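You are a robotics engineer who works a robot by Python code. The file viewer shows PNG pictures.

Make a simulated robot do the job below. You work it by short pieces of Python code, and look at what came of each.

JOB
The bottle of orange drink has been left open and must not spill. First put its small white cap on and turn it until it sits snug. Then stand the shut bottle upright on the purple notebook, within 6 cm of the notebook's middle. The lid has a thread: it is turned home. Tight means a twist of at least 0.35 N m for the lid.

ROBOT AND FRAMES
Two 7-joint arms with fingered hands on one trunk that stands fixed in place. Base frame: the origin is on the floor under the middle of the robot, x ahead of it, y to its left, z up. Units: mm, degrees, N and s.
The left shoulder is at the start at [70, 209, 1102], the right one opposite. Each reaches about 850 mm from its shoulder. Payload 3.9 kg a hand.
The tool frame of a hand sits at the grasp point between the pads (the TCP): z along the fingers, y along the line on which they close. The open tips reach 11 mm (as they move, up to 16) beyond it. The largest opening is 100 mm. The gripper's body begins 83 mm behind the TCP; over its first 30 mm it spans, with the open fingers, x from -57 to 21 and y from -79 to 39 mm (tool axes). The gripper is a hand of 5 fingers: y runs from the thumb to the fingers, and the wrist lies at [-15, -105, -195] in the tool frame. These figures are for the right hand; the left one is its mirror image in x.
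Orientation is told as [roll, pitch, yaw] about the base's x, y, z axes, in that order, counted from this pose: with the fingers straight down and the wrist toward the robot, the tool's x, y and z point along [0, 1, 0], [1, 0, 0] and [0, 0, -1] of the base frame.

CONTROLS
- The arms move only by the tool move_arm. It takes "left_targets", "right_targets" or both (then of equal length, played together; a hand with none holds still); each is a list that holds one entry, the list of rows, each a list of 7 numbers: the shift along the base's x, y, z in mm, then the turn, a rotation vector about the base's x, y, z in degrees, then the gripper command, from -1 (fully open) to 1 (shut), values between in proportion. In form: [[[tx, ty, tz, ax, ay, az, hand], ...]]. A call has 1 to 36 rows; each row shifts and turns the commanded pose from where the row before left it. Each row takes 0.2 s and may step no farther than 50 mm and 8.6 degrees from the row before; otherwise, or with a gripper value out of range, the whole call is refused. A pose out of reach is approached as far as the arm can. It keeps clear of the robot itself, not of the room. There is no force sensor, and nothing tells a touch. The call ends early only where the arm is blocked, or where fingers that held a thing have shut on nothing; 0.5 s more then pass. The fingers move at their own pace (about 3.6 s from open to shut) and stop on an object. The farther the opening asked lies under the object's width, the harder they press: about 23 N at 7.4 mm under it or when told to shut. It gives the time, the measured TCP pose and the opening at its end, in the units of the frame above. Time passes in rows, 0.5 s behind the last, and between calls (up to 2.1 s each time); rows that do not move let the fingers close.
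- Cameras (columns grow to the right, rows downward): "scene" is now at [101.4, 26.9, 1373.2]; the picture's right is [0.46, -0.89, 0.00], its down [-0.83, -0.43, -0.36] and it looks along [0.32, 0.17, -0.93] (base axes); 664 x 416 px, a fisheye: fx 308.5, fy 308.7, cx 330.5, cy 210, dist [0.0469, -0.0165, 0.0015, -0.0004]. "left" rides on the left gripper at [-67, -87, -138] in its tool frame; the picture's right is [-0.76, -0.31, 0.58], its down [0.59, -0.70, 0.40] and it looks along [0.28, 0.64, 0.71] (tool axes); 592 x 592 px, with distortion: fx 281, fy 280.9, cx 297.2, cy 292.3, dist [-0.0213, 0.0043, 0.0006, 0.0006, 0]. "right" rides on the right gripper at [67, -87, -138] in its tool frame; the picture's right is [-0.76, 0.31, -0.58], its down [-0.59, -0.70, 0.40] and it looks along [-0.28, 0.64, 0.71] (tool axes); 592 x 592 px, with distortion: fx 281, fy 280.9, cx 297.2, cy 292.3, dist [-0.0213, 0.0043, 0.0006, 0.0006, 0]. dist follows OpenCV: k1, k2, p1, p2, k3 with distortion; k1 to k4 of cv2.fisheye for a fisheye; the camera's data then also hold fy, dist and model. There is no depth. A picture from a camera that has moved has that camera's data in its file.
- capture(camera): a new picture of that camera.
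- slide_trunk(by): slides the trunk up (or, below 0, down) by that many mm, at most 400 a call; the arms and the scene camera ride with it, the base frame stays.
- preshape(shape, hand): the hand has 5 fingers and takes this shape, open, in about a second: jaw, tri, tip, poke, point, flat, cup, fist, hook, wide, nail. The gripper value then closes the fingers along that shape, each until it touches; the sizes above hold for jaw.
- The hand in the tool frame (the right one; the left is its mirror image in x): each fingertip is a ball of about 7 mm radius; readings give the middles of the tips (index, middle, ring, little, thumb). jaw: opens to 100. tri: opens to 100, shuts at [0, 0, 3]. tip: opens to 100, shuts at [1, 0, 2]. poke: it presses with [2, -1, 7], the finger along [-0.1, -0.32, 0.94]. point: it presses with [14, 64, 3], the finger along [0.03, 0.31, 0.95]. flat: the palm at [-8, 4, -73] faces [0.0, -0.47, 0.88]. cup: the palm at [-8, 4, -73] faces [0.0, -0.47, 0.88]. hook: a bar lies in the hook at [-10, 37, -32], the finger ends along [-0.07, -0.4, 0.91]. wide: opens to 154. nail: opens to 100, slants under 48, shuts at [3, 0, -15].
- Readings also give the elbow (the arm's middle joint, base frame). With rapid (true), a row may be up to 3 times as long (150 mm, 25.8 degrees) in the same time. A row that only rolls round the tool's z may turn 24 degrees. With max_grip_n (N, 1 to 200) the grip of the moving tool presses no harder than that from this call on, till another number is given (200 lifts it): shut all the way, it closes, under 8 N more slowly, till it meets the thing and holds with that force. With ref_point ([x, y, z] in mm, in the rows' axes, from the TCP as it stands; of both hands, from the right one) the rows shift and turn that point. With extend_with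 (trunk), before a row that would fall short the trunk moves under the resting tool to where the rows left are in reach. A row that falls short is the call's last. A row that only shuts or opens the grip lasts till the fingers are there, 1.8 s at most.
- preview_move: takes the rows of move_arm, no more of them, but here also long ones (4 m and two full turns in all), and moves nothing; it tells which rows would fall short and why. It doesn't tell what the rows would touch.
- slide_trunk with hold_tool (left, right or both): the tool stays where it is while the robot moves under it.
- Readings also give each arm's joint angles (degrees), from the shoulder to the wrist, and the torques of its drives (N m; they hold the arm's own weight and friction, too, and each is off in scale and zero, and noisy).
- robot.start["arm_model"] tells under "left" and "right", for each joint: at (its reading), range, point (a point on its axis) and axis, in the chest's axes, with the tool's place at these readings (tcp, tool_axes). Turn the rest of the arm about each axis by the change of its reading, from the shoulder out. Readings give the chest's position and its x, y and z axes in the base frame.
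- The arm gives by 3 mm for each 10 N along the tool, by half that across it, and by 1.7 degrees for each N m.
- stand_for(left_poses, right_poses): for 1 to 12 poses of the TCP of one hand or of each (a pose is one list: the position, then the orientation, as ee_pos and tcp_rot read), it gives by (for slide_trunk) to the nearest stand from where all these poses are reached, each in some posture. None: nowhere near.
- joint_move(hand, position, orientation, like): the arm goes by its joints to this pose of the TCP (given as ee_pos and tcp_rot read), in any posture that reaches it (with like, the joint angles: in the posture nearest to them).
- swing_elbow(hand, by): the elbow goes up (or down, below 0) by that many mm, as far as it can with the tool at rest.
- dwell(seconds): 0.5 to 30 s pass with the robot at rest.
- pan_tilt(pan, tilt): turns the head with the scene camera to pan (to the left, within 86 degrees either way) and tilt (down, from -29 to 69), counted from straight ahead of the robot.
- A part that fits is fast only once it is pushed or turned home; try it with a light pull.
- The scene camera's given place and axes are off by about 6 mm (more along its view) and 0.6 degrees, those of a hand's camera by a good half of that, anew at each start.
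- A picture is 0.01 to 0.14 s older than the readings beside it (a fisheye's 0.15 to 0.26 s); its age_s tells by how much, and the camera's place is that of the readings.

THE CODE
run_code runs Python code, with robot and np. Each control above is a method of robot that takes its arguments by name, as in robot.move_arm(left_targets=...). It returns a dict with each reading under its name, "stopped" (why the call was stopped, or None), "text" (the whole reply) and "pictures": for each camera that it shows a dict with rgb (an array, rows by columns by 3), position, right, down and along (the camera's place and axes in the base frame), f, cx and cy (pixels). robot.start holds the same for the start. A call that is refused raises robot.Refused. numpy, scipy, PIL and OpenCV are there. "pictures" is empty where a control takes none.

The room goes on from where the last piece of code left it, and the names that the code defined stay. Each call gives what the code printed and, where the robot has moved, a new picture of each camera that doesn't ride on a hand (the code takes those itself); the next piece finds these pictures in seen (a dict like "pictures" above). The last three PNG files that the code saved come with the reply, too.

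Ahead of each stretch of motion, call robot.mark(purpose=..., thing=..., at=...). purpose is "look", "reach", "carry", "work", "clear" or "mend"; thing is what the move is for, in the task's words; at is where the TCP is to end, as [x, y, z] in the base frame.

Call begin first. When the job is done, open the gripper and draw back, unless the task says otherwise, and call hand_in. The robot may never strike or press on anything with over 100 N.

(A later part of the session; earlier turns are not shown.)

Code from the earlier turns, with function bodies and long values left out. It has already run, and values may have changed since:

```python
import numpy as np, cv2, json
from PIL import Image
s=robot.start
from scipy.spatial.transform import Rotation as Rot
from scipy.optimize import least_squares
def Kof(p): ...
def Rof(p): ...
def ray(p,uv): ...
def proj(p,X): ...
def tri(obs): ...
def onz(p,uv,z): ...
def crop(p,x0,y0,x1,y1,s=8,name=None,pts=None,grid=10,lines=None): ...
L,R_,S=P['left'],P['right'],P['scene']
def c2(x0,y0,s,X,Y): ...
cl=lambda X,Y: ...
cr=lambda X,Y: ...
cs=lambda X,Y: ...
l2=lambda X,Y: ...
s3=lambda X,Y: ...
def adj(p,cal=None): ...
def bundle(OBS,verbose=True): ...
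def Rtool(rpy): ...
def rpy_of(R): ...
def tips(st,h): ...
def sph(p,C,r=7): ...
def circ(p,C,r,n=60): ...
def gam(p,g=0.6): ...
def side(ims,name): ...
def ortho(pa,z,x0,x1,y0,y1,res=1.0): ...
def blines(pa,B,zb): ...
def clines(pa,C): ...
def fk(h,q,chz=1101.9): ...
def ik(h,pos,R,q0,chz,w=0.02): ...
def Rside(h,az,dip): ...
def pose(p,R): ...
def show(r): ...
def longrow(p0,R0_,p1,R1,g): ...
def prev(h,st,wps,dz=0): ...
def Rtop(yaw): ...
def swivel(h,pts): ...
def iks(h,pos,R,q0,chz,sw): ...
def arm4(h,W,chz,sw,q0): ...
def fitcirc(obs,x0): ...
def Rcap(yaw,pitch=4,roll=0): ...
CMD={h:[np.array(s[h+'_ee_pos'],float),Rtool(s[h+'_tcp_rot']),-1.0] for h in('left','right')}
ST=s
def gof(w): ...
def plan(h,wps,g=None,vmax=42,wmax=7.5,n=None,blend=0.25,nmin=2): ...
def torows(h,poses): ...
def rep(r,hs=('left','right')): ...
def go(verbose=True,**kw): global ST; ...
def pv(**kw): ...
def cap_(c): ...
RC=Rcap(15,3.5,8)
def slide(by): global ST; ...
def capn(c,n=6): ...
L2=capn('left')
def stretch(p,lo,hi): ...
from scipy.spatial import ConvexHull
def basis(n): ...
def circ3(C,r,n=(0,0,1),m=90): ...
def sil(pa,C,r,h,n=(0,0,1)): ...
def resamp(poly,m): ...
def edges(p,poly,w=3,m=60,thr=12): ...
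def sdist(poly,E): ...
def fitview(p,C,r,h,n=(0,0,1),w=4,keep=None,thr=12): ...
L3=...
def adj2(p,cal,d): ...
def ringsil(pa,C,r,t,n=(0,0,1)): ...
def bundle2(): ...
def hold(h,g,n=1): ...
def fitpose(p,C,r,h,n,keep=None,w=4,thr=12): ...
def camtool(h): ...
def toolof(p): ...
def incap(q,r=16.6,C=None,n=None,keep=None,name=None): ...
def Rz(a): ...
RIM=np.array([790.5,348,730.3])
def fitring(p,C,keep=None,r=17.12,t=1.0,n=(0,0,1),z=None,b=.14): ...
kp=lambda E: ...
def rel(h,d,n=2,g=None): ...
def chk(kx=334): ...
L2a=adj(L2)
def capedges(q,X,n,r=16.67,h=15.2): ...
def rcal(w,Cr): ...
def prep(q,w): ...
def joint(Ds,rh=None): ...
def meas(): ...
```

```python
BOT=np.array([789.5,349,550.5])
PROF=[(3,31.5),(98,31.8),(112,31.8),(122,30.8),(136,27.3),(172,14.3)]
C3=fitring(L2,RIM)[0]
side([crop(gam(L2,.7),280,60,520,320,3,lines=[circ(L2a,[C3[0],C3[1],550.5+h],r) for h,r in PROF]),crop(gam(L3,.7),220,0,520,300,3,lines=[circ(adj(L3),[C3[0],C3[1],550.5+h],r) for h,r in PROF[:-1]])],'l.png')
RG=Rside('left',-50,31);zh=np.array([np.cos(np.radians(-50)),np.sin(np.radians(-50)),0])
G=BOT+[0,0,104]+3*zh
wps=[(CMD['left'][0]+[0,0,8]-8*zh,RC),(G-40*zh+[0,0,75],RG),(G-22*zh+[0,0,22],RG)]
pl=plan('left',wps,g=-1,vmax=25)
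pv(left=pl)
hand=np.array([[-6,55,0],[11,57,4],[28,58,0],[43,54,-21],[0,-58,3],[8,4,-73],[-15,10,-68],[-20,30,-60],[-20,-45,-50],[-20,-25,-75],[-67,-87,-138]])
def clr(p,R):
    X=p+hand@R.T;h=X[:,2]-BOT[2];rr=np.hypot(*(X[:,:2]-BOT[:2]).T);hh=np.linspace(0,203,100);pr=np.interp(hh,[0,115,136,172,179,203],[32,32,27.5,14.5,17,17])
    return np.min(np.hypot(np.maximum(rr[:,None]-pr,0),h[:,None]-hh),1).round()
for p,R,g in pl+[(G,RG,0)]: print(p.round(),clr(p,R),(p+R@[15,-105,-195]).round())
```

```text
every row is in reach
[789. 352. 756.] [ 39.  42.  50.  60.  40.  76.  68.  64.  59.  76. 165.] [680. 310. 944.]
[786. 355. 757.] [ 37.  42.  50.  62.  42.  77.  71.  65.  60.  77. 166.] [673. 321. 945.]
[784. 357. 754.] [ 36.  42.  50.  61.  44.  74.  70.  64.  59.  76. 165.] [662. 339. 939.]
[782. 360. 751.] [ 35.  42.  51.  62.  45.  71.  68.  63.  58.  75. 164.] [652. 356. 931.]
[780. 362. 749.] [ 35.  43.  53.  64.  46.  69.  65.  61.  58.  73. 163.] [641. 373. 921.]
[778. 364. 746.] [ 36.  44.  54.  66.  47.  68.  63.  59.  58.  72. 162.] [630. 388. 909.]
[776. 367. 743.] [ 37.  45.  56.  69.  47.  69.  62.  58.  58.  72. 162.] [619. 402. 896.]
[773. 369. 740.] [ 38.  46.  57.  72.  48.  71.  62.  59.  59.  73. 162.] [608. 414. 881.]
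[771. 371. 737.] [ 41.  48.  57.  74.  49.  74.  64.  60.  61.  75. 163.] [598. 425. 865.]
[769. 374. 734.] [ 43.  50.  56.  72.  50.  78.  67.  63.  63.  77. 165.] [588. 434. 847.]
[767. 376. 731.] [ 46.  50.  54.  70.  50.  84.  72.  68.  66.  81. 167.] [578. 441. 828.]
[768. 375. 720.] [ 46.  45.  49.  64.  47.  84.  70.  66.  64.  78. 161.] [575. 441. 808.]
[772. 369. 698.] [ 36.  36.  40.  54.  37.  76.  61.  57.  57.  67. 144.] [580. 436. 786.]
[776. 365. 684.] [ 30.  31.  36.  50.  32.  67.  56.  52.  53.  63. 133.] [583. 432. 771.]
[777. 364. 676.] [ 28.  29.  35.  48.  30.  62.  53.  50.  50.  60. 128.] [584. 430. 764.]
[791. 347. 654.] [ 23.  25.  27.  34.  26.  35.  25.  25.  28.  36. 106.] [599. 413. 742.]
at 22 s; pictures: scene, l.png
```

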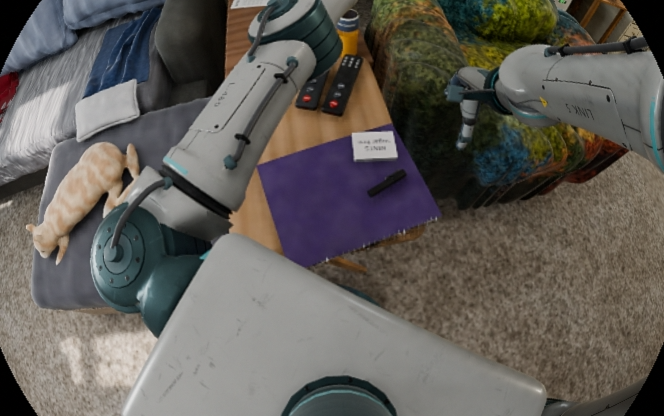

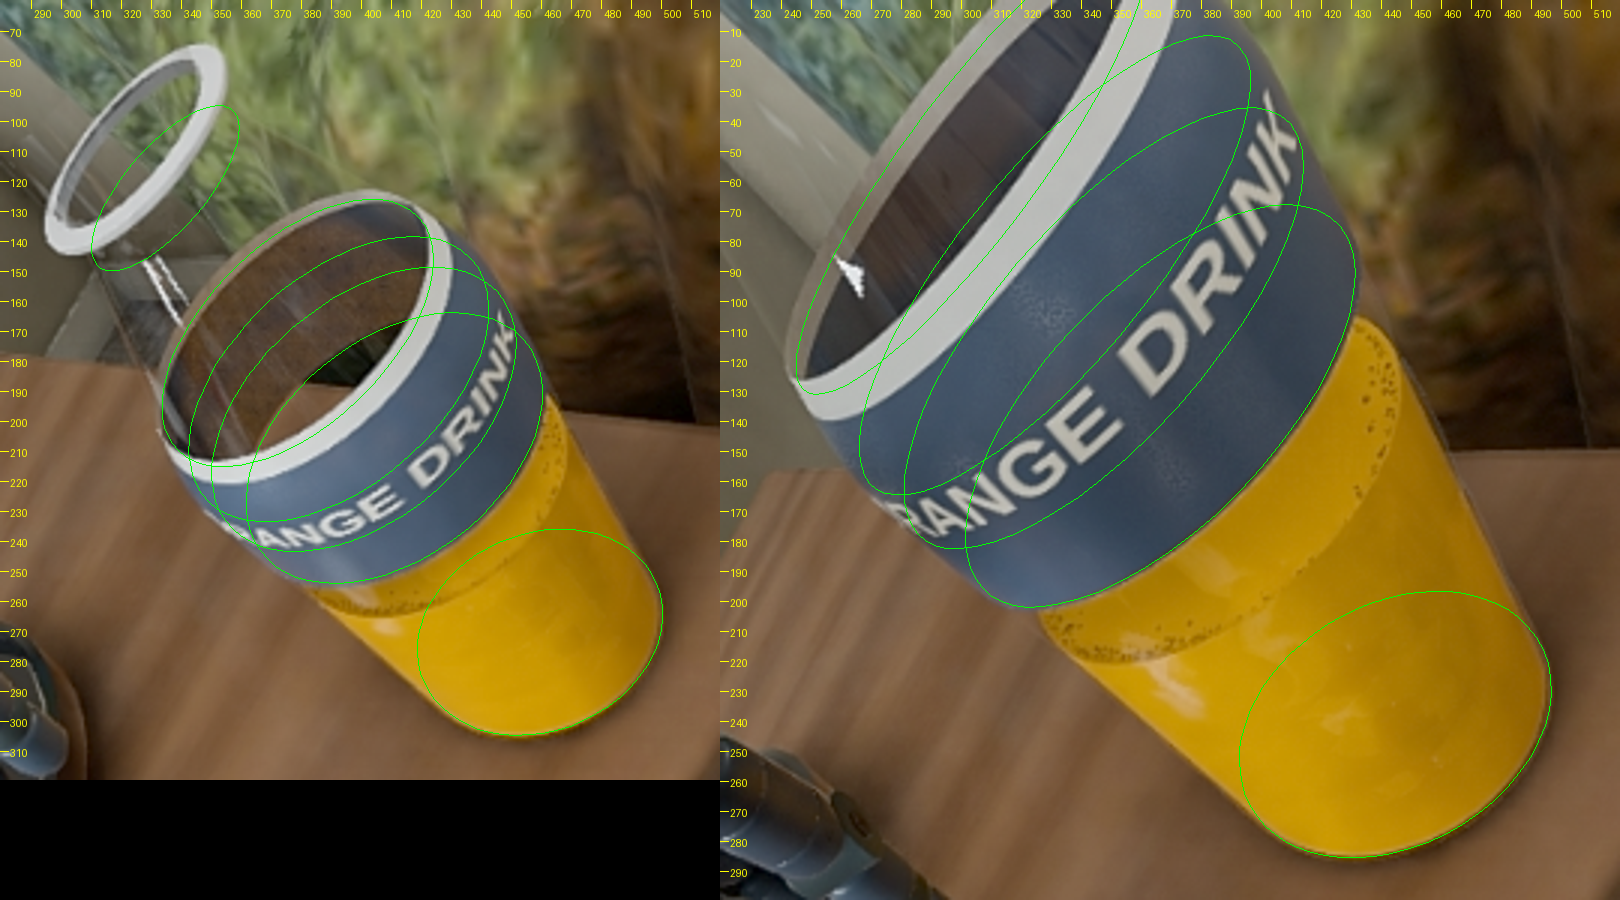

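```python
S9=capn('scene',2)
def wr(st,h): return np.array(st[h+'_ee_pos'])+Rtool(st[h+'_tcp_rot'])@[15 if h=='left' else -15,-105,-195]
a=crop(gam(S,.8),90,0,250,140,5,lines=[sph(adj(S),wr(s,'left'),r) for r in(50,70)])
b=crop(gam(S,.8),440,10,600,160,5,lines=[sph(adj(S),wr(s,'right'),r) for r in(50,70)])
side([a,b],'s.png')
```

```text
at 22 s; pictures: s.png
```

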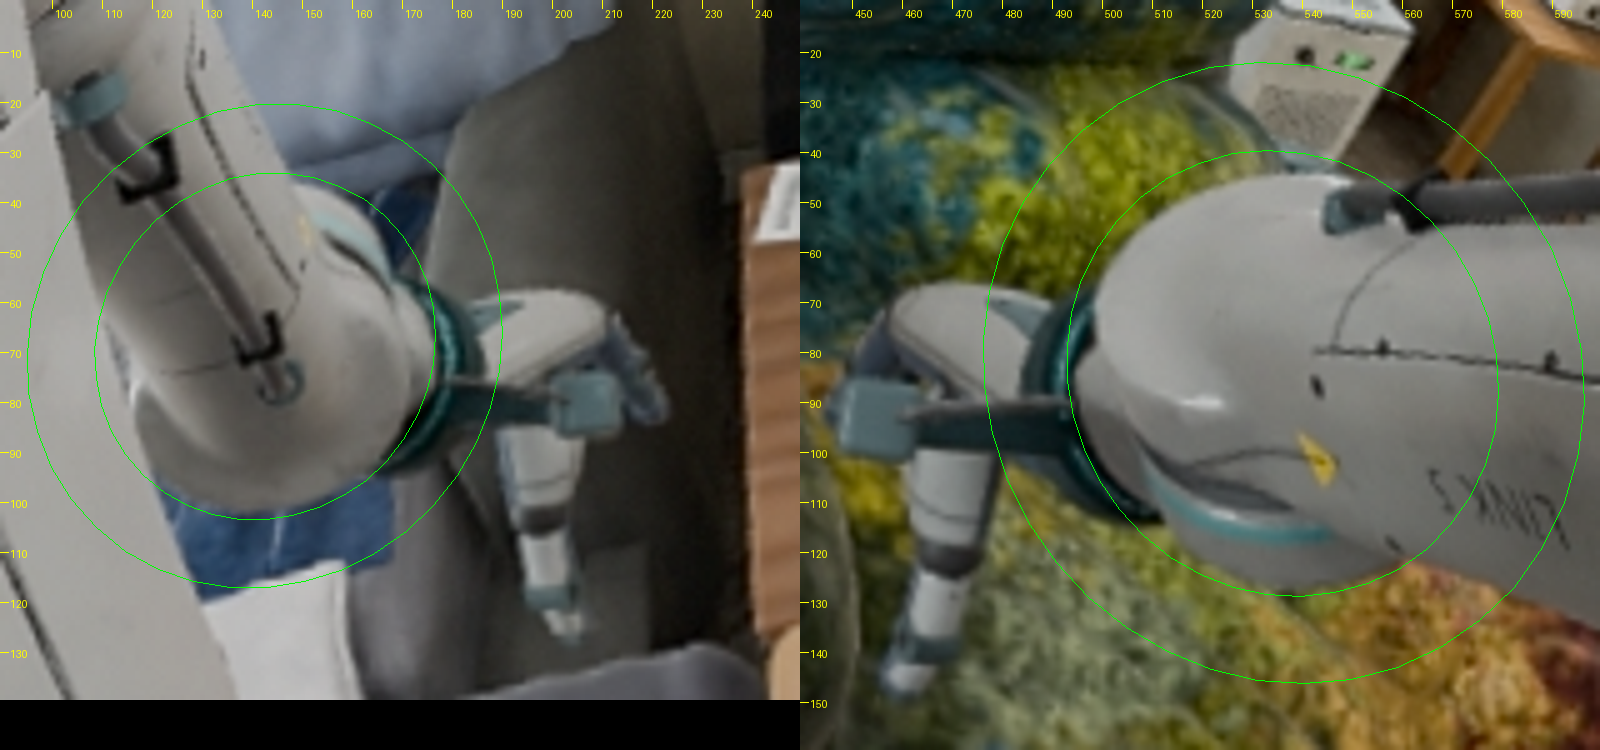

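```python
G=BOT+[0,0,108]+3*zh
robot.mark(purpose='clear',thing='small white cap',at=[788,354,759])
go(left=hold('left',gof(58),1),verbose=False);print(ST['left_opening'],ST['stopped'])
robot.mark(purpose='reach',thing='bottle of orange drink',at=[float(v) for v in G])
wps=[(CMD['left'][0]+[0,0,8]-8*zh,RC),(G-40*zh+[0,0,72],RG),(G-22*zh+[0,0,20],RG)]
pl=plan('left',wps,g=-1,vmax=25)
if ST['left_opening']>50 and pv(left=pl):
    go(left=pl)
    L10=capn('left',3);R10=capn('right',1);qa=adj(L10)
    crop(gam(L10,.8),0,0,592,592,2,'l.png',grid=50,lines=[circ(qa,BOT+[0,0,h],r) for h,r in [(3,31.5),(98,31.8),(137,28),(180,17.1),(202.5,17)]])
    crop(gam(R10,.8),0,0,330,220,4,'r.png',grid=50)
```

```text
58.0 None
every row is in reach
t 27.0 stopped None chest [-0.4, 0.1, 900.7]
left
  ee_pos=[775.9, 361.5, 676.9]
  tcp_rot=[-59.0, 0.1, 39.8]
  opening=99.1
  elbow=[347.6, 286.7, 954.6]
  joint angles=[106.8, 13.4, -21.4, 58.1, -70.0, 44.5, 115.9]
  joint torques=[20.27, -2.41, -2.24, -7.55, 0.6, 0.52, -0.03]
  fingertips=[[-5.7, 55.3, -0.2], [11.4, 56.8, 4.2], [27.8, 57.9, 0.0], [43.0, 53.2, -20.7], [0.0, -57.5, 3.4]]
  cmd [777.3 363.6 678.5] [-59.   0.  40.]
 ! left joints allow a turn about the tool's z of: [40.0, -20.0]
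at 27 s; pictures: scene, l.png, r.png
```

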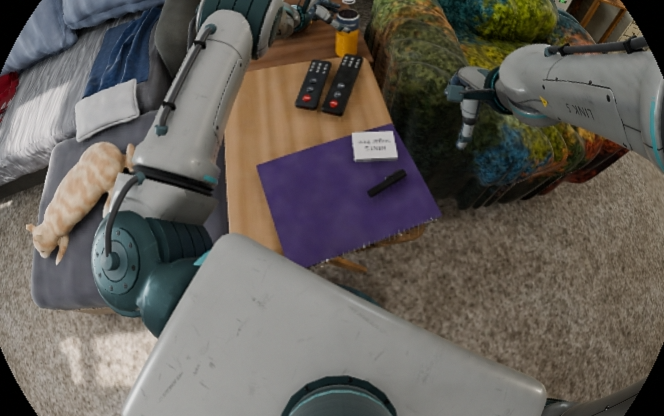

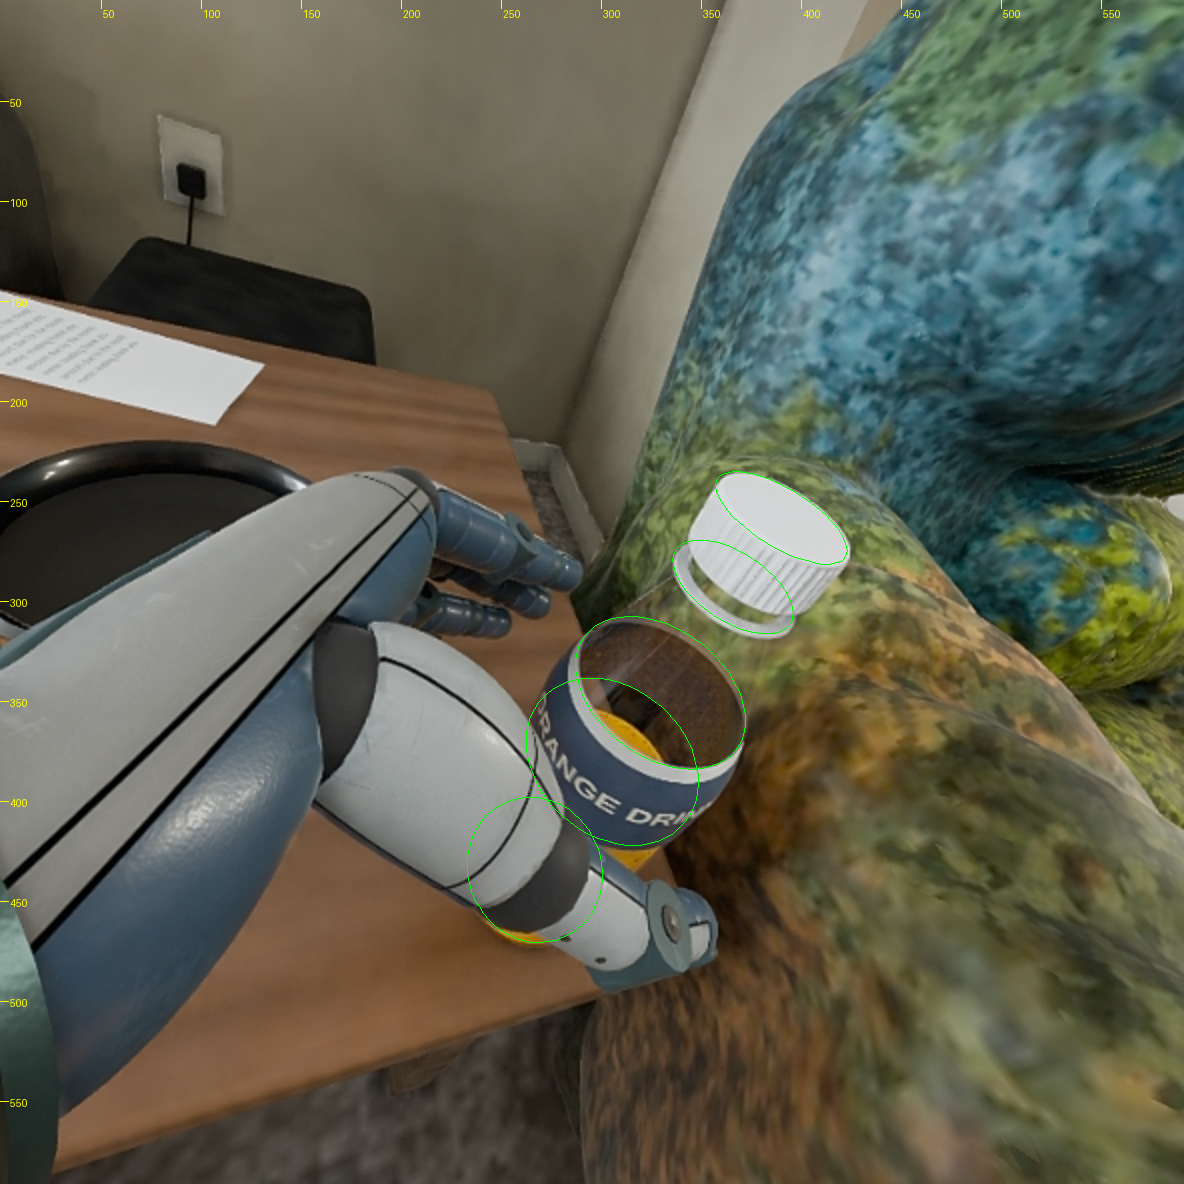

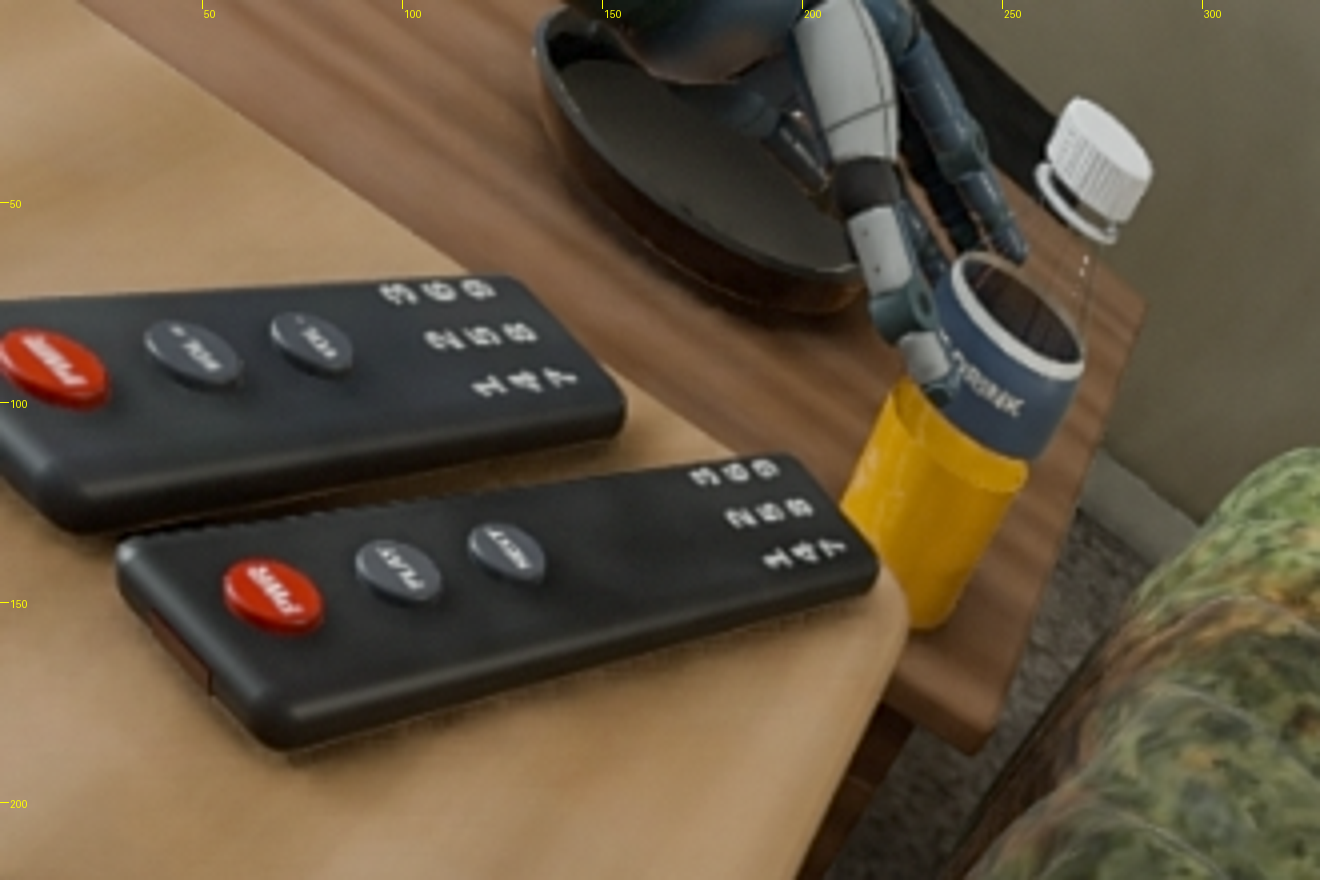

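```python
G=G+[0.8,0.8,0.8]
pl=plan('left',[(G,RG)],g=gof(88),vmax=14);pl+=[(G,RG,gof(42))]*2
go(left=pl,max_grip_n=200)
L11=capn('left',3);R11=capn('right',2);qa=adj(L11)
BL=[(3,31.5),(98,31.8),(137,28),(180,17.1),(202.5,17)]
crop(gam(L11,.8),120,100,420,500,3,'l.png',grid=50,lines=[circ(qa,BOT+[0,0,h],r) for h,r in BL])
side([crop(gam(w,.8),170,0,310,170,5,grid=20) for w in (R10,R11)],'r.png')
print(tips(ST,'left')-BOT)
```

```text
t 29.7 stopped None chest [-0.3, 0.3, 900.7]
left
  ee_pos=[792.2, 345.5, 659.1]
  tcp_rot=[-59.0, 0.2, 39.8]
  opening=51.8
  elbow=[347.3, 279.0, 931.4]
  joint angles=[101.9, 12.5, -19.8, 52.1, -68.2, 41.4, 117.7]
  joint torques=[21.09, -1.58, -1.86, -7.44, 0.52, 0.69, 0.04]
  fingertips=[[-6.3, 31.6, 3.9], [11.2, 33.2, 4.8], [27.4, 31.9, -0.4], [43.0, 28.0, -12.2], [-1.0, -38.1, 3.7]]
  cmd [792.2 347.5 659.3] [-59.   0.  40.]
 ! left joints allow a turn about the tool's z of: [40.0, -10.0]
[[ 31.20355258  11.67370576 111.88118026]
 [ 27.11572513  18.99529678  96.4117274 ]
 [ 17.89293336  27.97282668  85.20842124]
 [  3.25962523  39.40382237  77.92771862]
 [-24.21443477 -30.72269475 107.68452663]]
at 30 s; pictures: scene, l.png, r.png
```

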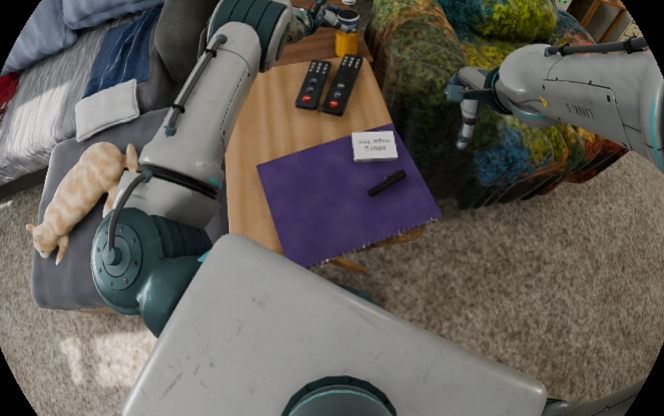

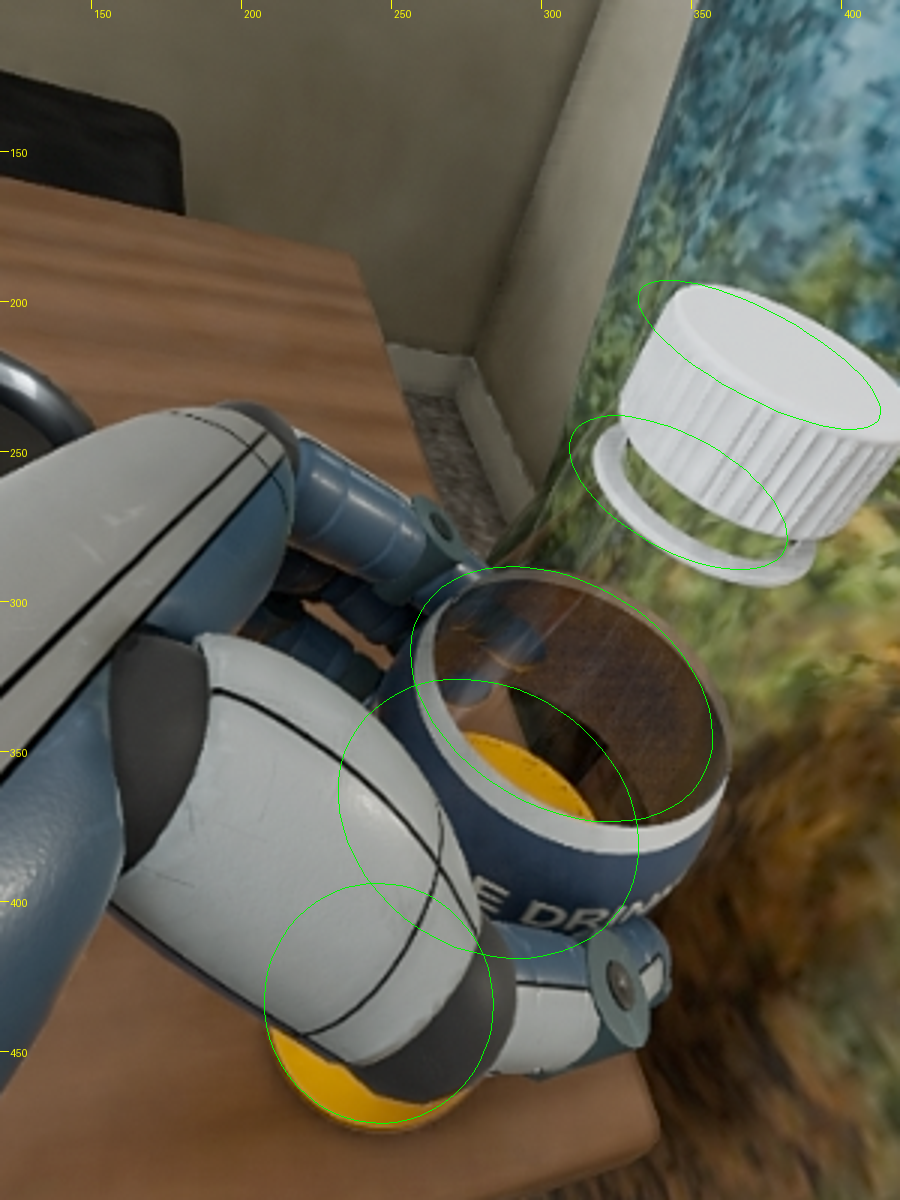

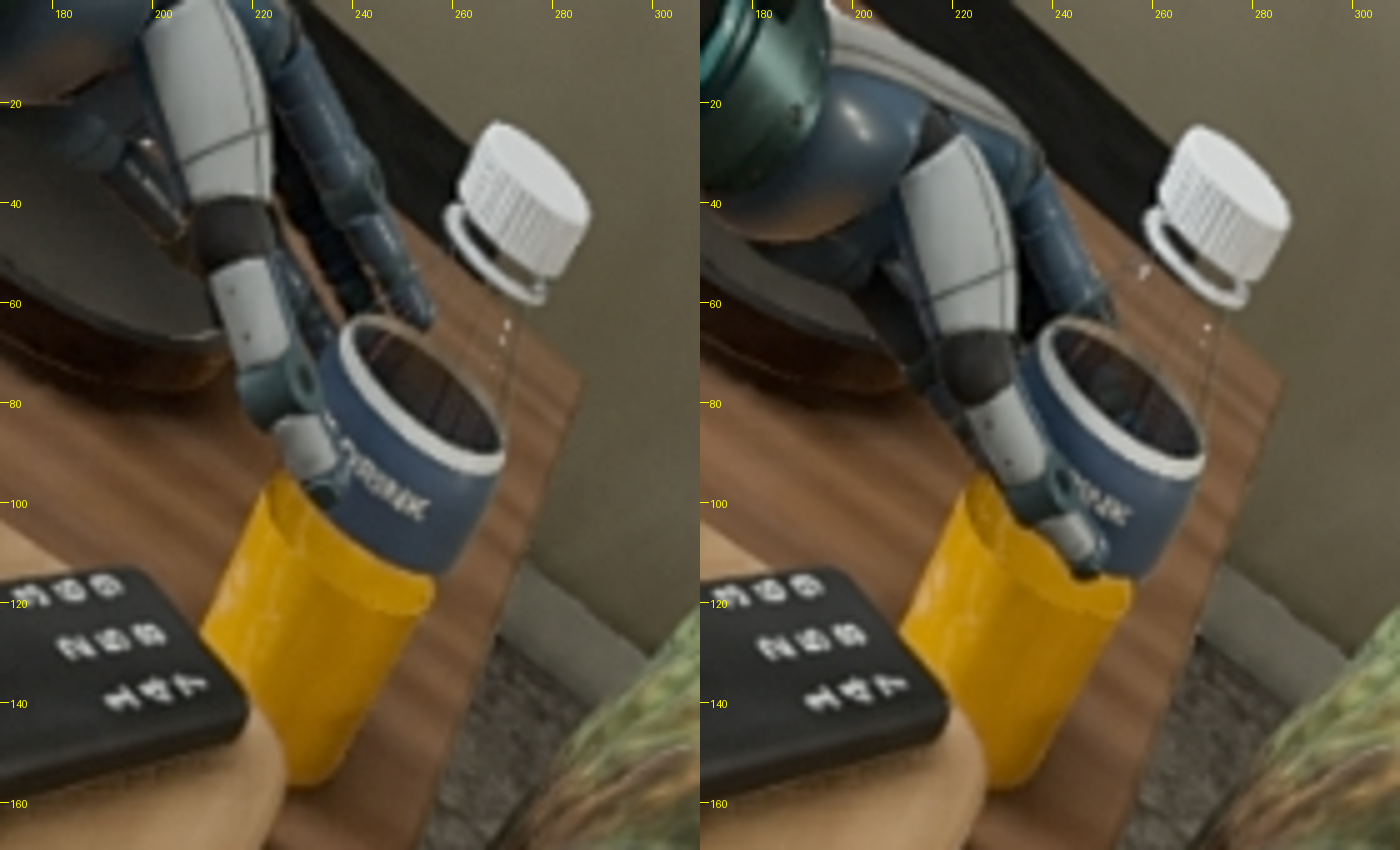

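```python
def short(r): return r['text'].split('\n')[0][:170]
for st_ in ([330,160],[400,230],[450,150]):
  for dz in (200,280):
    print('site',st_,'dz',dz)
    for az in (-100,-125):
        print('  L',az,short(prev('left',ST,[([*st_,812],Rside('left',az,31)),([318,148,775],Rside('left',az,31))],dz)))
    for seq in ([50,80,100,120,140,160,180,200],[50,20,0,-20,-40,-60,-80,-100,-120]):
        print('  R',seq,short(prev('right',ST,[([*st_,903],Rtop(y)) for y in seq],dz)))
```

```text
site [330, 160] dz 200
  L -100 every row is in reach
  L -125 every row is in reach
  R [50, 80, 100, 120, 140, 160, 180, 200] every row is in reach
  R [50, 20, 0, -20, -40, -60, -80, -100, -120] right hand would fall short: row 3, 4, 5, 6, 7, 8, 9 (row 3: the arm would meet the robot's body; short by 0.0 mm and 3.0 degrees; the last pose is in reach with the trun
site [330, 160] dz 280
  L -100 every row is in reach
  L -125 every row is in reach
  R [50, 80, 100, 120, 140, 160, 180, 200] every row is in reach
  R [50, 20, 0, -20, -40, -60, -80, -100, -120] right hand would fall short: row 4, 5, 6, 7, 8, 9 (row 4: the arm would meet the robot's body; short by 0.0 mm and 3.0 degrees; another posture of the arm reaches the las
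site [400, 230] dz 200
  L -100 every row is in reach
  L -125 every row is in reach
  R [50, 80, 100, 120, 140, 160, 180, 200] right hand would fall short: row 7, 8 (row 7: joint 2 at its end (1 is at the shoulder); short by 1.0 mm and 13.0 degrees; no clear posture reaches the last pose from her
  R [50, 20, 0, -20, -40, -60, -80, -100, -120] right hand would fall short: row 2, 3, 4, 5, 6, 7, 8, 9 (row 2: the arm would meet the robot's body; short by 1.0 mm and 29.0 degrees; no clear posture reaches the last p
site [400, 230] dz 280
  L -100 every row is in reach
  L -125 every row is in reach
  R [50, 80, 100, 120, 140, 160, 180, 200] right hand would fall short: row 7, 8 (row 7: the arm would meet the robot's body; short by 1.0 mm and 17.0 degrees; no clear posture reaches the last pose from here; it 
  R [50, 20, 0, -20, -40, -60, -80, -100, -120] right hand would fall short: row 4, 5, 6, 7, 8, 9 (row 4: the arm would meet the robot's body; short by 1.0 mm and 6.0 degrees; no clear posture reaches the last pose fro
site [450, 150] dz 200
  L -100 every row is in reach
  L -125 every row is in reach
  R [50, 80, 100, 120, 140, 160, 180, 200] right hand would fall short: row 8 (row 8: joint 2 at its end (1 is at the shoulder); short by 1.0 mm and 7.0 degrees; no clear posture reaches the last pose from here; i
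  R [50, 20, 0, -20, -40, -60, -80, -100, -120] right hand would fall short: row 2, 5, 6, 7, 8, 9 (row 2: the arm would meet the robot's body; short by 1.0 mm and 7.0 degrees; no clear posture reaches the last pose fro
site [450, 150] dz 280
  L -100 every row is in reach
  L -125 every row is in reach
  R [50, 80, 100, 120, 140, 160, 180, 200] right hand would fall short: row 8 (row 8: the arm would meet the robot's body; short by 0.0 mm and 16.0 degrees; no clear posture reaches the last pose from here; it doe
  R [50, 20, 0, -20, -40, -60, -80, -100, -120] right hand would fall short: row 6, 7, 8, 9 (row 6: the arm would meet the robot's body; short by 0.0 mm and 20.0 degrees; no clear posture reaches the last pose from her
at 30 s; pictures: scene
```

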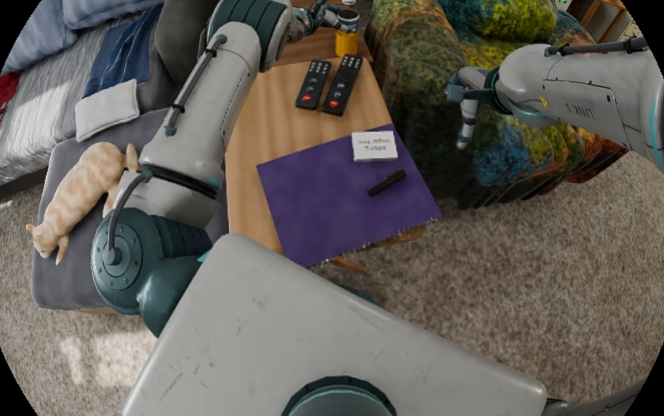

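```python
robot.mark(purpose='carry',thing='bottle of orange drink',at=[320,147,820])
slide(240)
L12=capn('left',3)
side([crop(gam(q,.8),180,150,450,500,3,grid=50) for q in (L11,L12)],'l.png')
```

```text
t 33.2 stopped None chest [1.5, 0.2, 1143.1]
left
  ee_pos=[792.6, 345.6, 897.9]
  tcp_rot=[-59.2, 0.1, 39.8]
  opening=49.5
  elbow=[347.5, 282.4, 1171.0]
  joint angles=[101.6, 13.0, -18.7, 51.7, -68.7, 40.8, 117.4]
  joint torques=[24.41, -1.49, -2.15, -8.42, 0.87, 1.07, 0.07]
  fingertips=[[-6.3, 31.6, 3.9], [10.3, 34.2, 4.2], [28.3, 32.4, 0.7], [43.0, 28.0, -12.2], [-0.4, -36.6, 3.9]]
  cmd [792.2 347.5 899.3] [-59.   0.  40.]
right
  ee_pos=[500.3, -0.4, 1006.3]
  tcp_rot=[0.0, 0.0, 25.4]
  opening=99.7
  elbow=[148.1, -118.4, 1406.9]
  joint angles=[169.2, -16.2, 18.7, 117.6, 56.7, -16.5, -43.2]
  joint torques=[10.47, 6.14, -1.6, -6.36, 0.05, 0.53, 0.04]
  fingertips=[[5.5, 54.7, 0.5], [-11.3, 56.7, 4.3], [-28.1, 56.6, 0.5], [-43.2, 53.1, -21.5], [0.2, -58.0, 2.9]]
  cmd [ 499.5   -0.1 1005.6] [ 0.  -0.1 25.4]
at 33 s; pictures: scene, l.png
```

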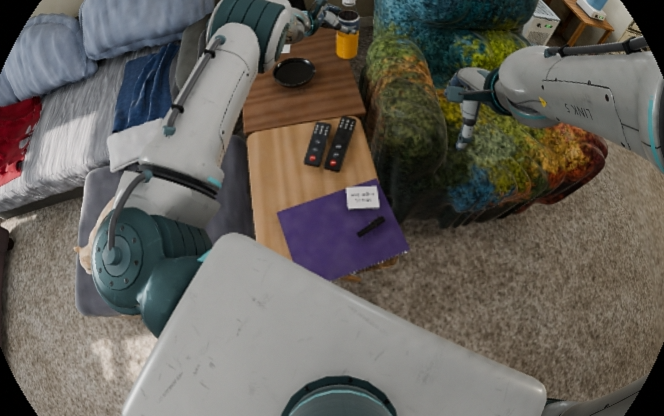

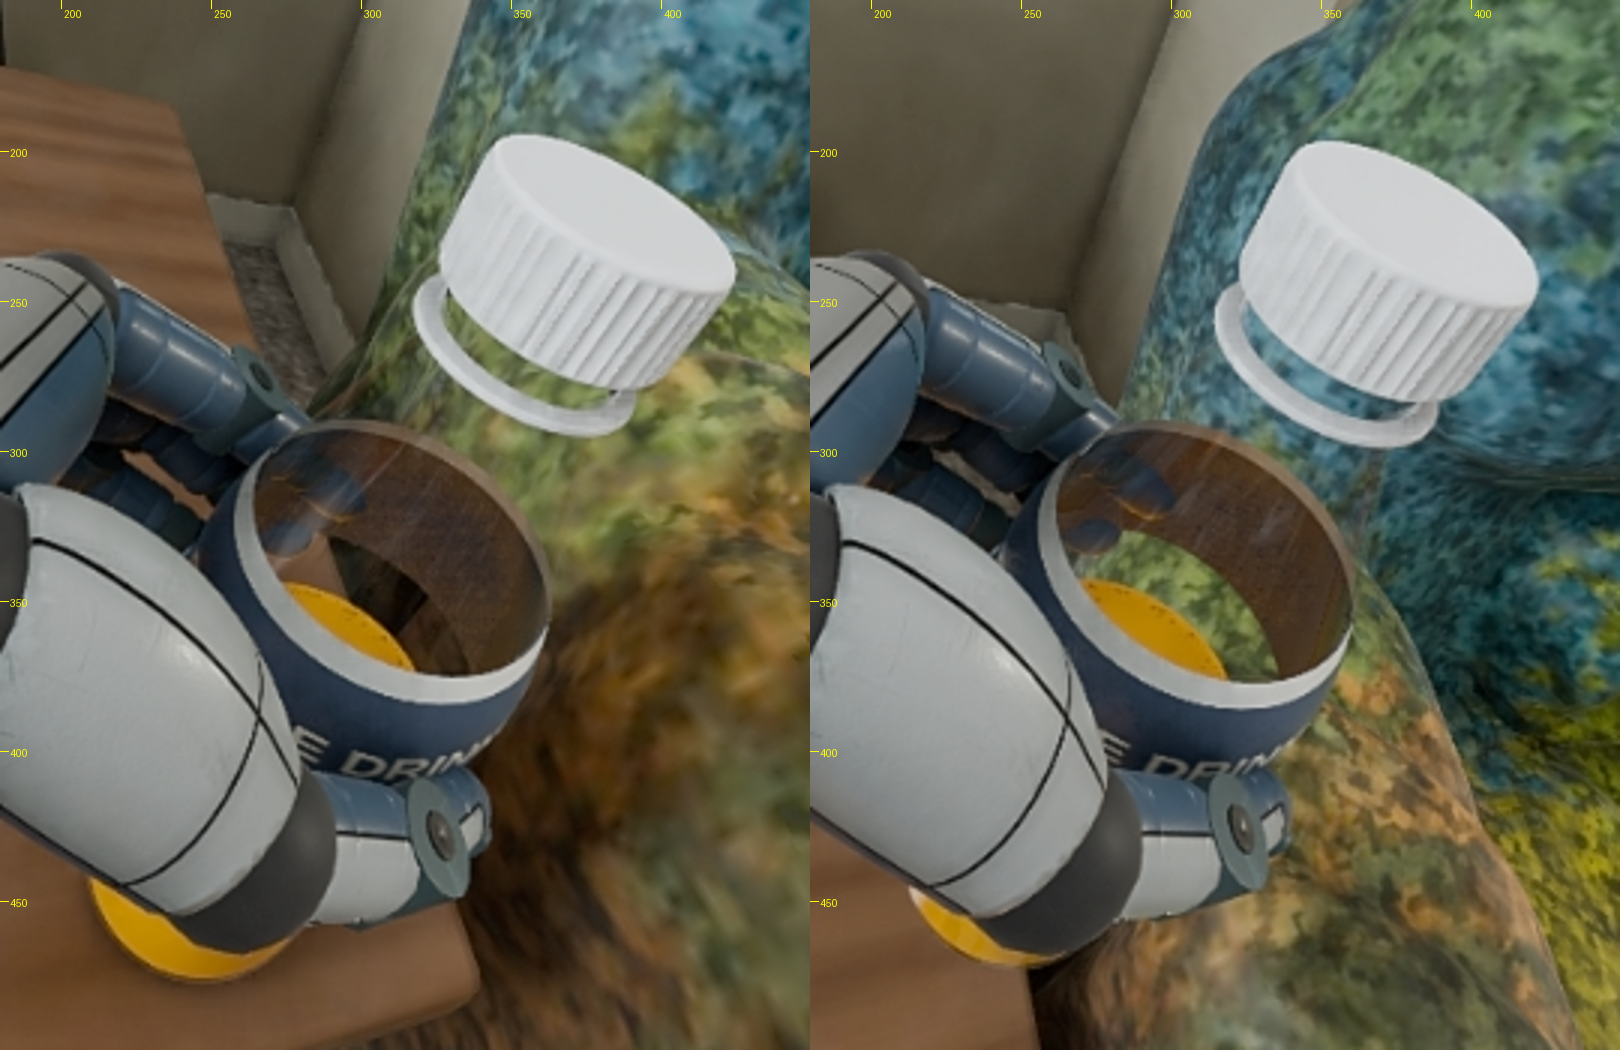

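```python
LAB=[-47.5,29.2]
def capsil(qa,X,n):
    uv=proj(qa,np.r_[circ3(X,16.3,n),circ3(X-0.8*n,17.05,n),circ3(X-15*n,17.05,n)]);return uv[ConvexHull(uv).vertices]
def fitbottle(q,C,n,gap=7.5,lab=False,usecap=True,name='l.png',w0=6,show_=True):
    qa=adj(q);a,b,n0=basis(n);N=lambda x:(n0+a*x[3]+b*x[4])/np.linalg.norm(n0+a*x[3]+b*x[4]);x=np.r_[C,0,0,gap,LAB]
    for ww in (w0,3,2):
        n=N(x);c=x[:3];cs_=capsil(qa,c+(x[5]+15)*n,n);rs=ringsil(qa,c,17.12,1,n);ls=sil(qa,c+x[6]*n,x[7],.01,n)
        dn=proj(qa,c-5*n)[0]-proj(qa,c)[0];dn/=np.linalg.norm(dn)
        Ec=edges(q,cs_,ww,m=100);Ec=Ec[(sdist(rs,Ec)>2)|((sdist(rs,Ec)<-11)&((Ec-proj(qa,c+(x[5]+4)*n)[0])@dn>0))]
        if not usecap: Ec=Ec[(sdist(rs,Ec)<-10)]
        Er=edges(q,rs,ww,m=80);Er=Er[(sdist(cs_,Er)>2)&((Er-proj(qa,c)[0])@dn>-2)]
        El=edges(q,ls,ww,m=100,thr=25);El=El[(El-proj(qa,c+x[6]*n)[0])@dn>5]
        def f(x):
            n=N(x);c=x[:3]
            return np.r_[sdist(capsil(qa,c+(x[5]+15)*n,n),Ec)-.1 if len(Ec) else [],sdist(ringsil(qa,c,17.12,1,n),Er)-.1,sdist(sil(qa,c+x[6]*n,x[7],.01,n),El),(x[6:]-LAB)*(.01 if lab else 0),(x[5]-gap)*.02]
        idx=[0,1,2,5,6,7] if lab else [0,1,2,3,4,5]
        def g(v):
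            y=x.copy();y[idx]=v;return f(y)
        so=least_squares(g,x[idx],loss='cauchy',f_scale=.3 if ww<4 else 1.5,x_scale='jac');x[idx]=so.x
    n=N(x);c=x[:3];o,R=toolof(q)
    print('ring',c.round(1),'axis',n.round(3),'gap',x[5].round(2),'lab',x[6:].round(2),'res',np.median(np.abs(so.fun)).round(2),'| in tool',(R.T@(c-o)).round(1),(R.T@n).round(3))
    u,v=proj(qa,c)[0].astype(int)
    if show_: crop(q,u-110,v-90,u+90,v+140,5,name,grid=20,pts=np.r_[Ec,Er,El],lines=[capsil(qa,c+(x[5]+15)*n,n),ringsil(qa,c,17.12,1,n),sil(qa,c+x[6]*n,x[7],.01,n)])
    return c,n,x[5],x[6:],R.T@(c-o),R.T@n
LAB=list(fitbottle(L10,BOT+[0,0,180],(0,0,1),lab=True,name='a.png')[3])
o,R=toolof(L12);c0=o+[-4.5,0.5,71];oo,dd=ray(adj(L12),(352,270));c0=oo+dd*np.linalg.norm(c0-oo)
fb=fitbottle(L12,c0,(-0.02,0,1),name='b.png');BT,BN=fb[4],fb[5]
```

```text
ring [786.4 348.8 732. ] axis [0. 0. 1.] gap 7.53 lab [-45.89  28.72] res 0.19 | in tool [-56.5   0.  -13. ] [-0.858 -0.002 -0.514]
ring [785.1 347.2 968.9] axis [-0.034 -0.014  0.999] gap 7.5 lab [-45.89  28.72] res 0.11 | in tool [-60.5  -5.2 -42.4] [-0.851 -0.038 -0.524]
at 33 s; pictures: a.png, b.png
```

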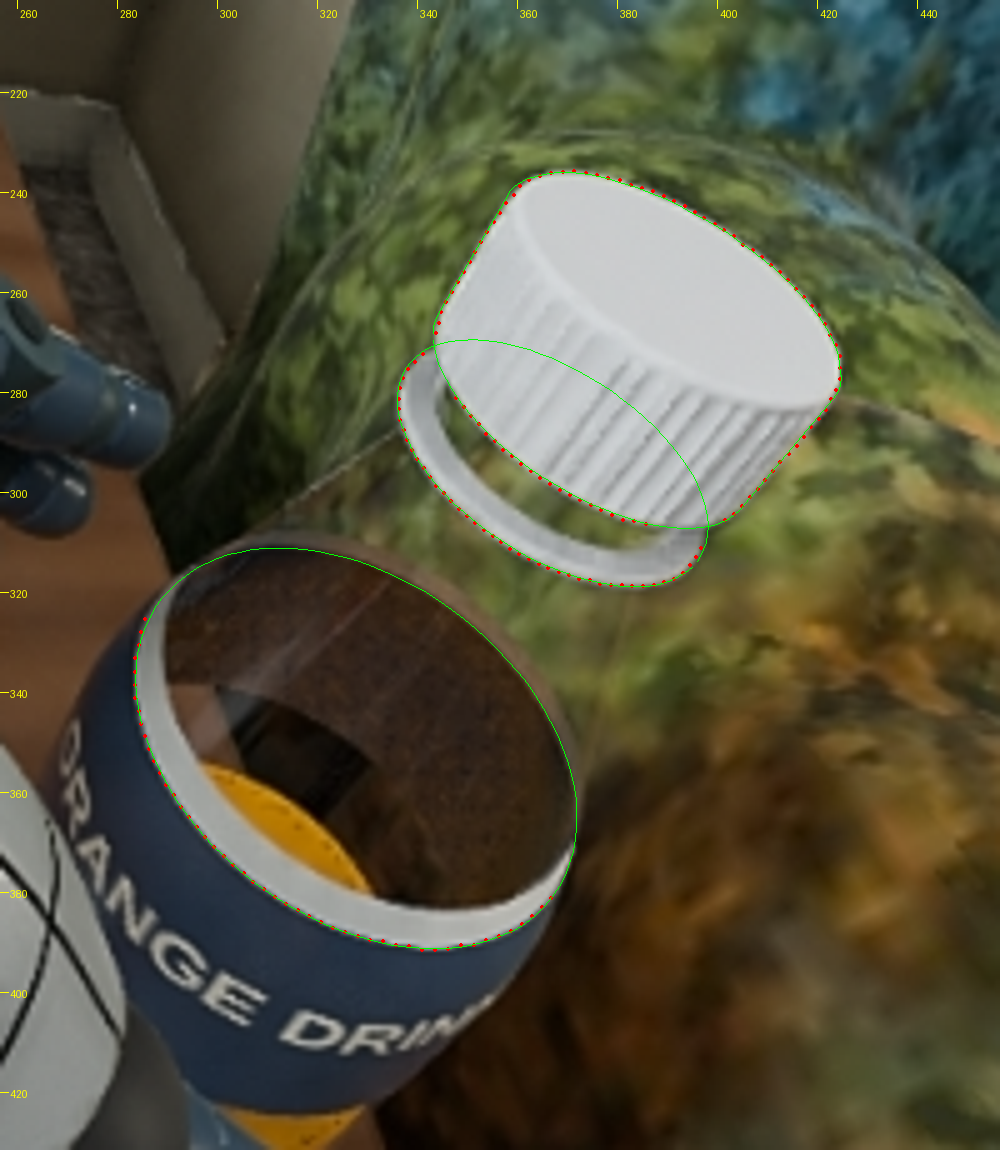

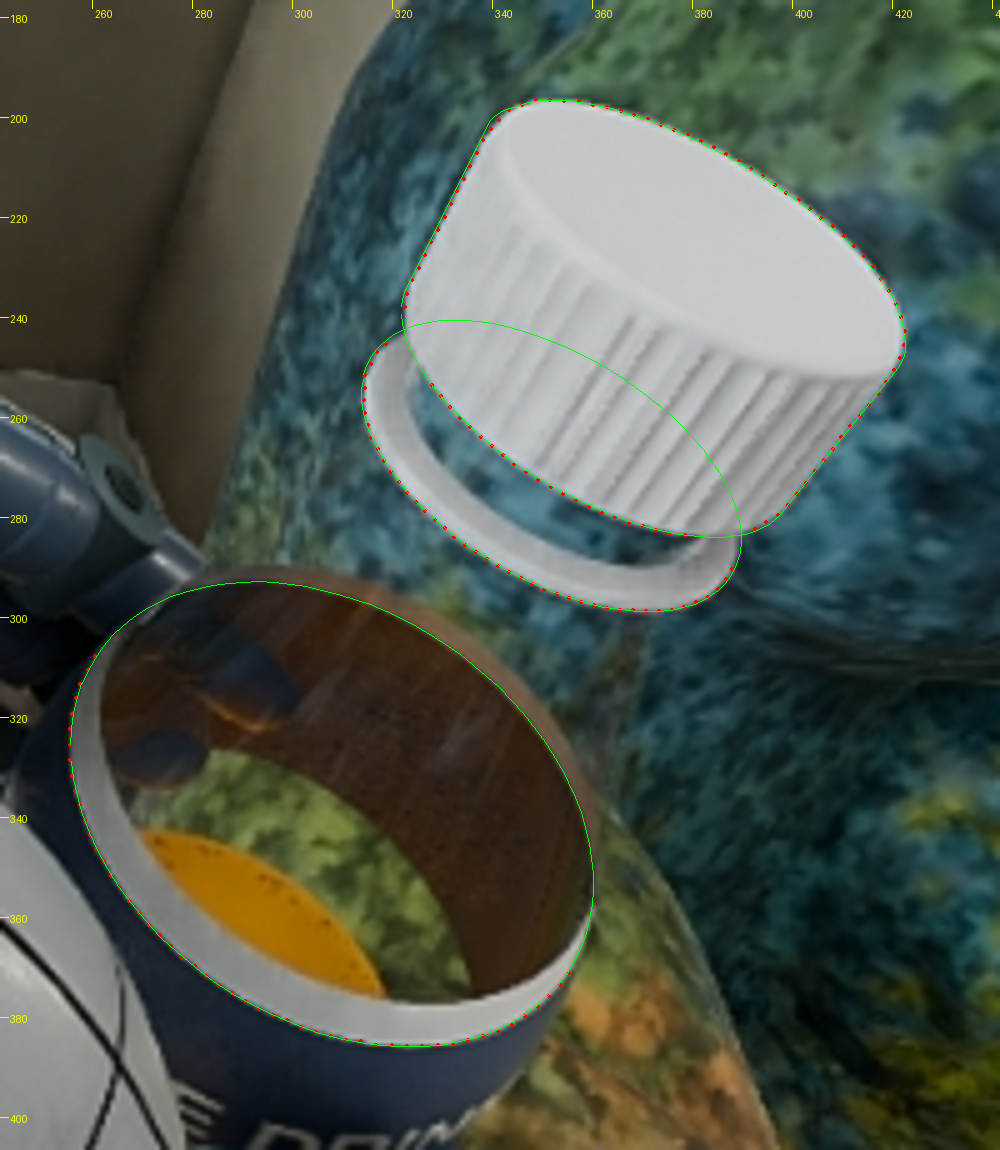

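```python
def level(R,nt):
    n=R@nt;ax=np.cross(n,[0,0,1]);return Rot.from_rotvec(ax/np.linalg.norm(ax)*np.arcsin(np.linalg.norm(ax))).as_matrix()@R
RH_=level(Rside('left',-115,31),BN);SITE=np.array([320,147,884.])
pL=SITE-RH_@BT;print(pL,rpy_of(RH_))
pR=SITE+[0,0,22.5+45]
n=28
plL=plan('left',[(pL,RH_)],n=n)
p0=CMD['right'][0]
plR=plan('right',[(p0*0.5+pR*0.5+[0,0,15],Rtop(108)),(pR,Rtop(190))],g=gof(62),n=n)
print(np.linalg.norm(np.array(torows('right',plR))[:,3:6],axis=1).max())
if pv(left=plL,right=plR):
    robot.mark(purpose='carry',thing='bottle of orange drink',at=[float(v) for v in pL])
    go(left=plL,right=plR)
    L13=capn('left',3);R13=capn('right',3)
    Image.fromarray(L13['rgb']).resize((1184,1184),Image.LANCZOS).save('l.png');Image.fromarray(R13['rgb']).resize((1184,1184),Image.LANCZOS).save('r.png')
```

```text
[320.33140966 142.02306148 810.13945598] [-58.36589053   2.19717992 -24.98783996]
6.330771141025024
every row is in reach
t 39.3 stopped None chest [1.0, -0.1, 1142.8]
left
  ee_pos=[321.7, 138.5, 811.0]
  tcp_rot=[-58.6, 2.4, -25.1]
  opening=49.4
  elbow=[325.7, 310.3, 1240.0]
  joint angles=[117.0, 18.7, -16.2, 121.8, -119.2, 82.3, 40.8]
  joint torques=[13.17, -1.85, 0.62, 0.06, -0.24, 1.34, 0.04]
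  fingertips=[[-5.8, 33.3, 4.2], [10.9, 33.6, 2.1], [28.3, 32.4, 0.7], [43.0, 28.0, -12.2], [-0.4, -36.6, 3.9]]
  cmd [320.3 142.  810.1] [-58.4   2.2 -25. ]
right
  ee_pos=[319.0, 145.9, 952.6]
  tcp_rot=[-0.2, -0.1, -170.2]
  opening=62.3
  elbow=[304.5, -109.6, 1282.1]
  joint angles=[124.2, -15.2, 57.0, 78.5, 20.0, -100.7, -96.8]
  joint torques=[12.15, 6.68, 4.95, -4.71, 0.47, 0.03, 0.09]
  fingertips=[[7.0, 38.8, 4.5], [-11.3, 37.6, 4.9], [-27.0, 39.4, -0.4], [-42.3, 39.3, -13.2], [0.0, -38.8, 2.8]]
  cmd [320.  147.  951.5] [   0.    0. -170.]
 ! left joints allow a turn about the tool's z of: [60.0, -50.0]
 ! right joints allow a turn about the tool's z of: [140.0, -10.0]
at 39 s; pictures: scene, l.png, r.png
```

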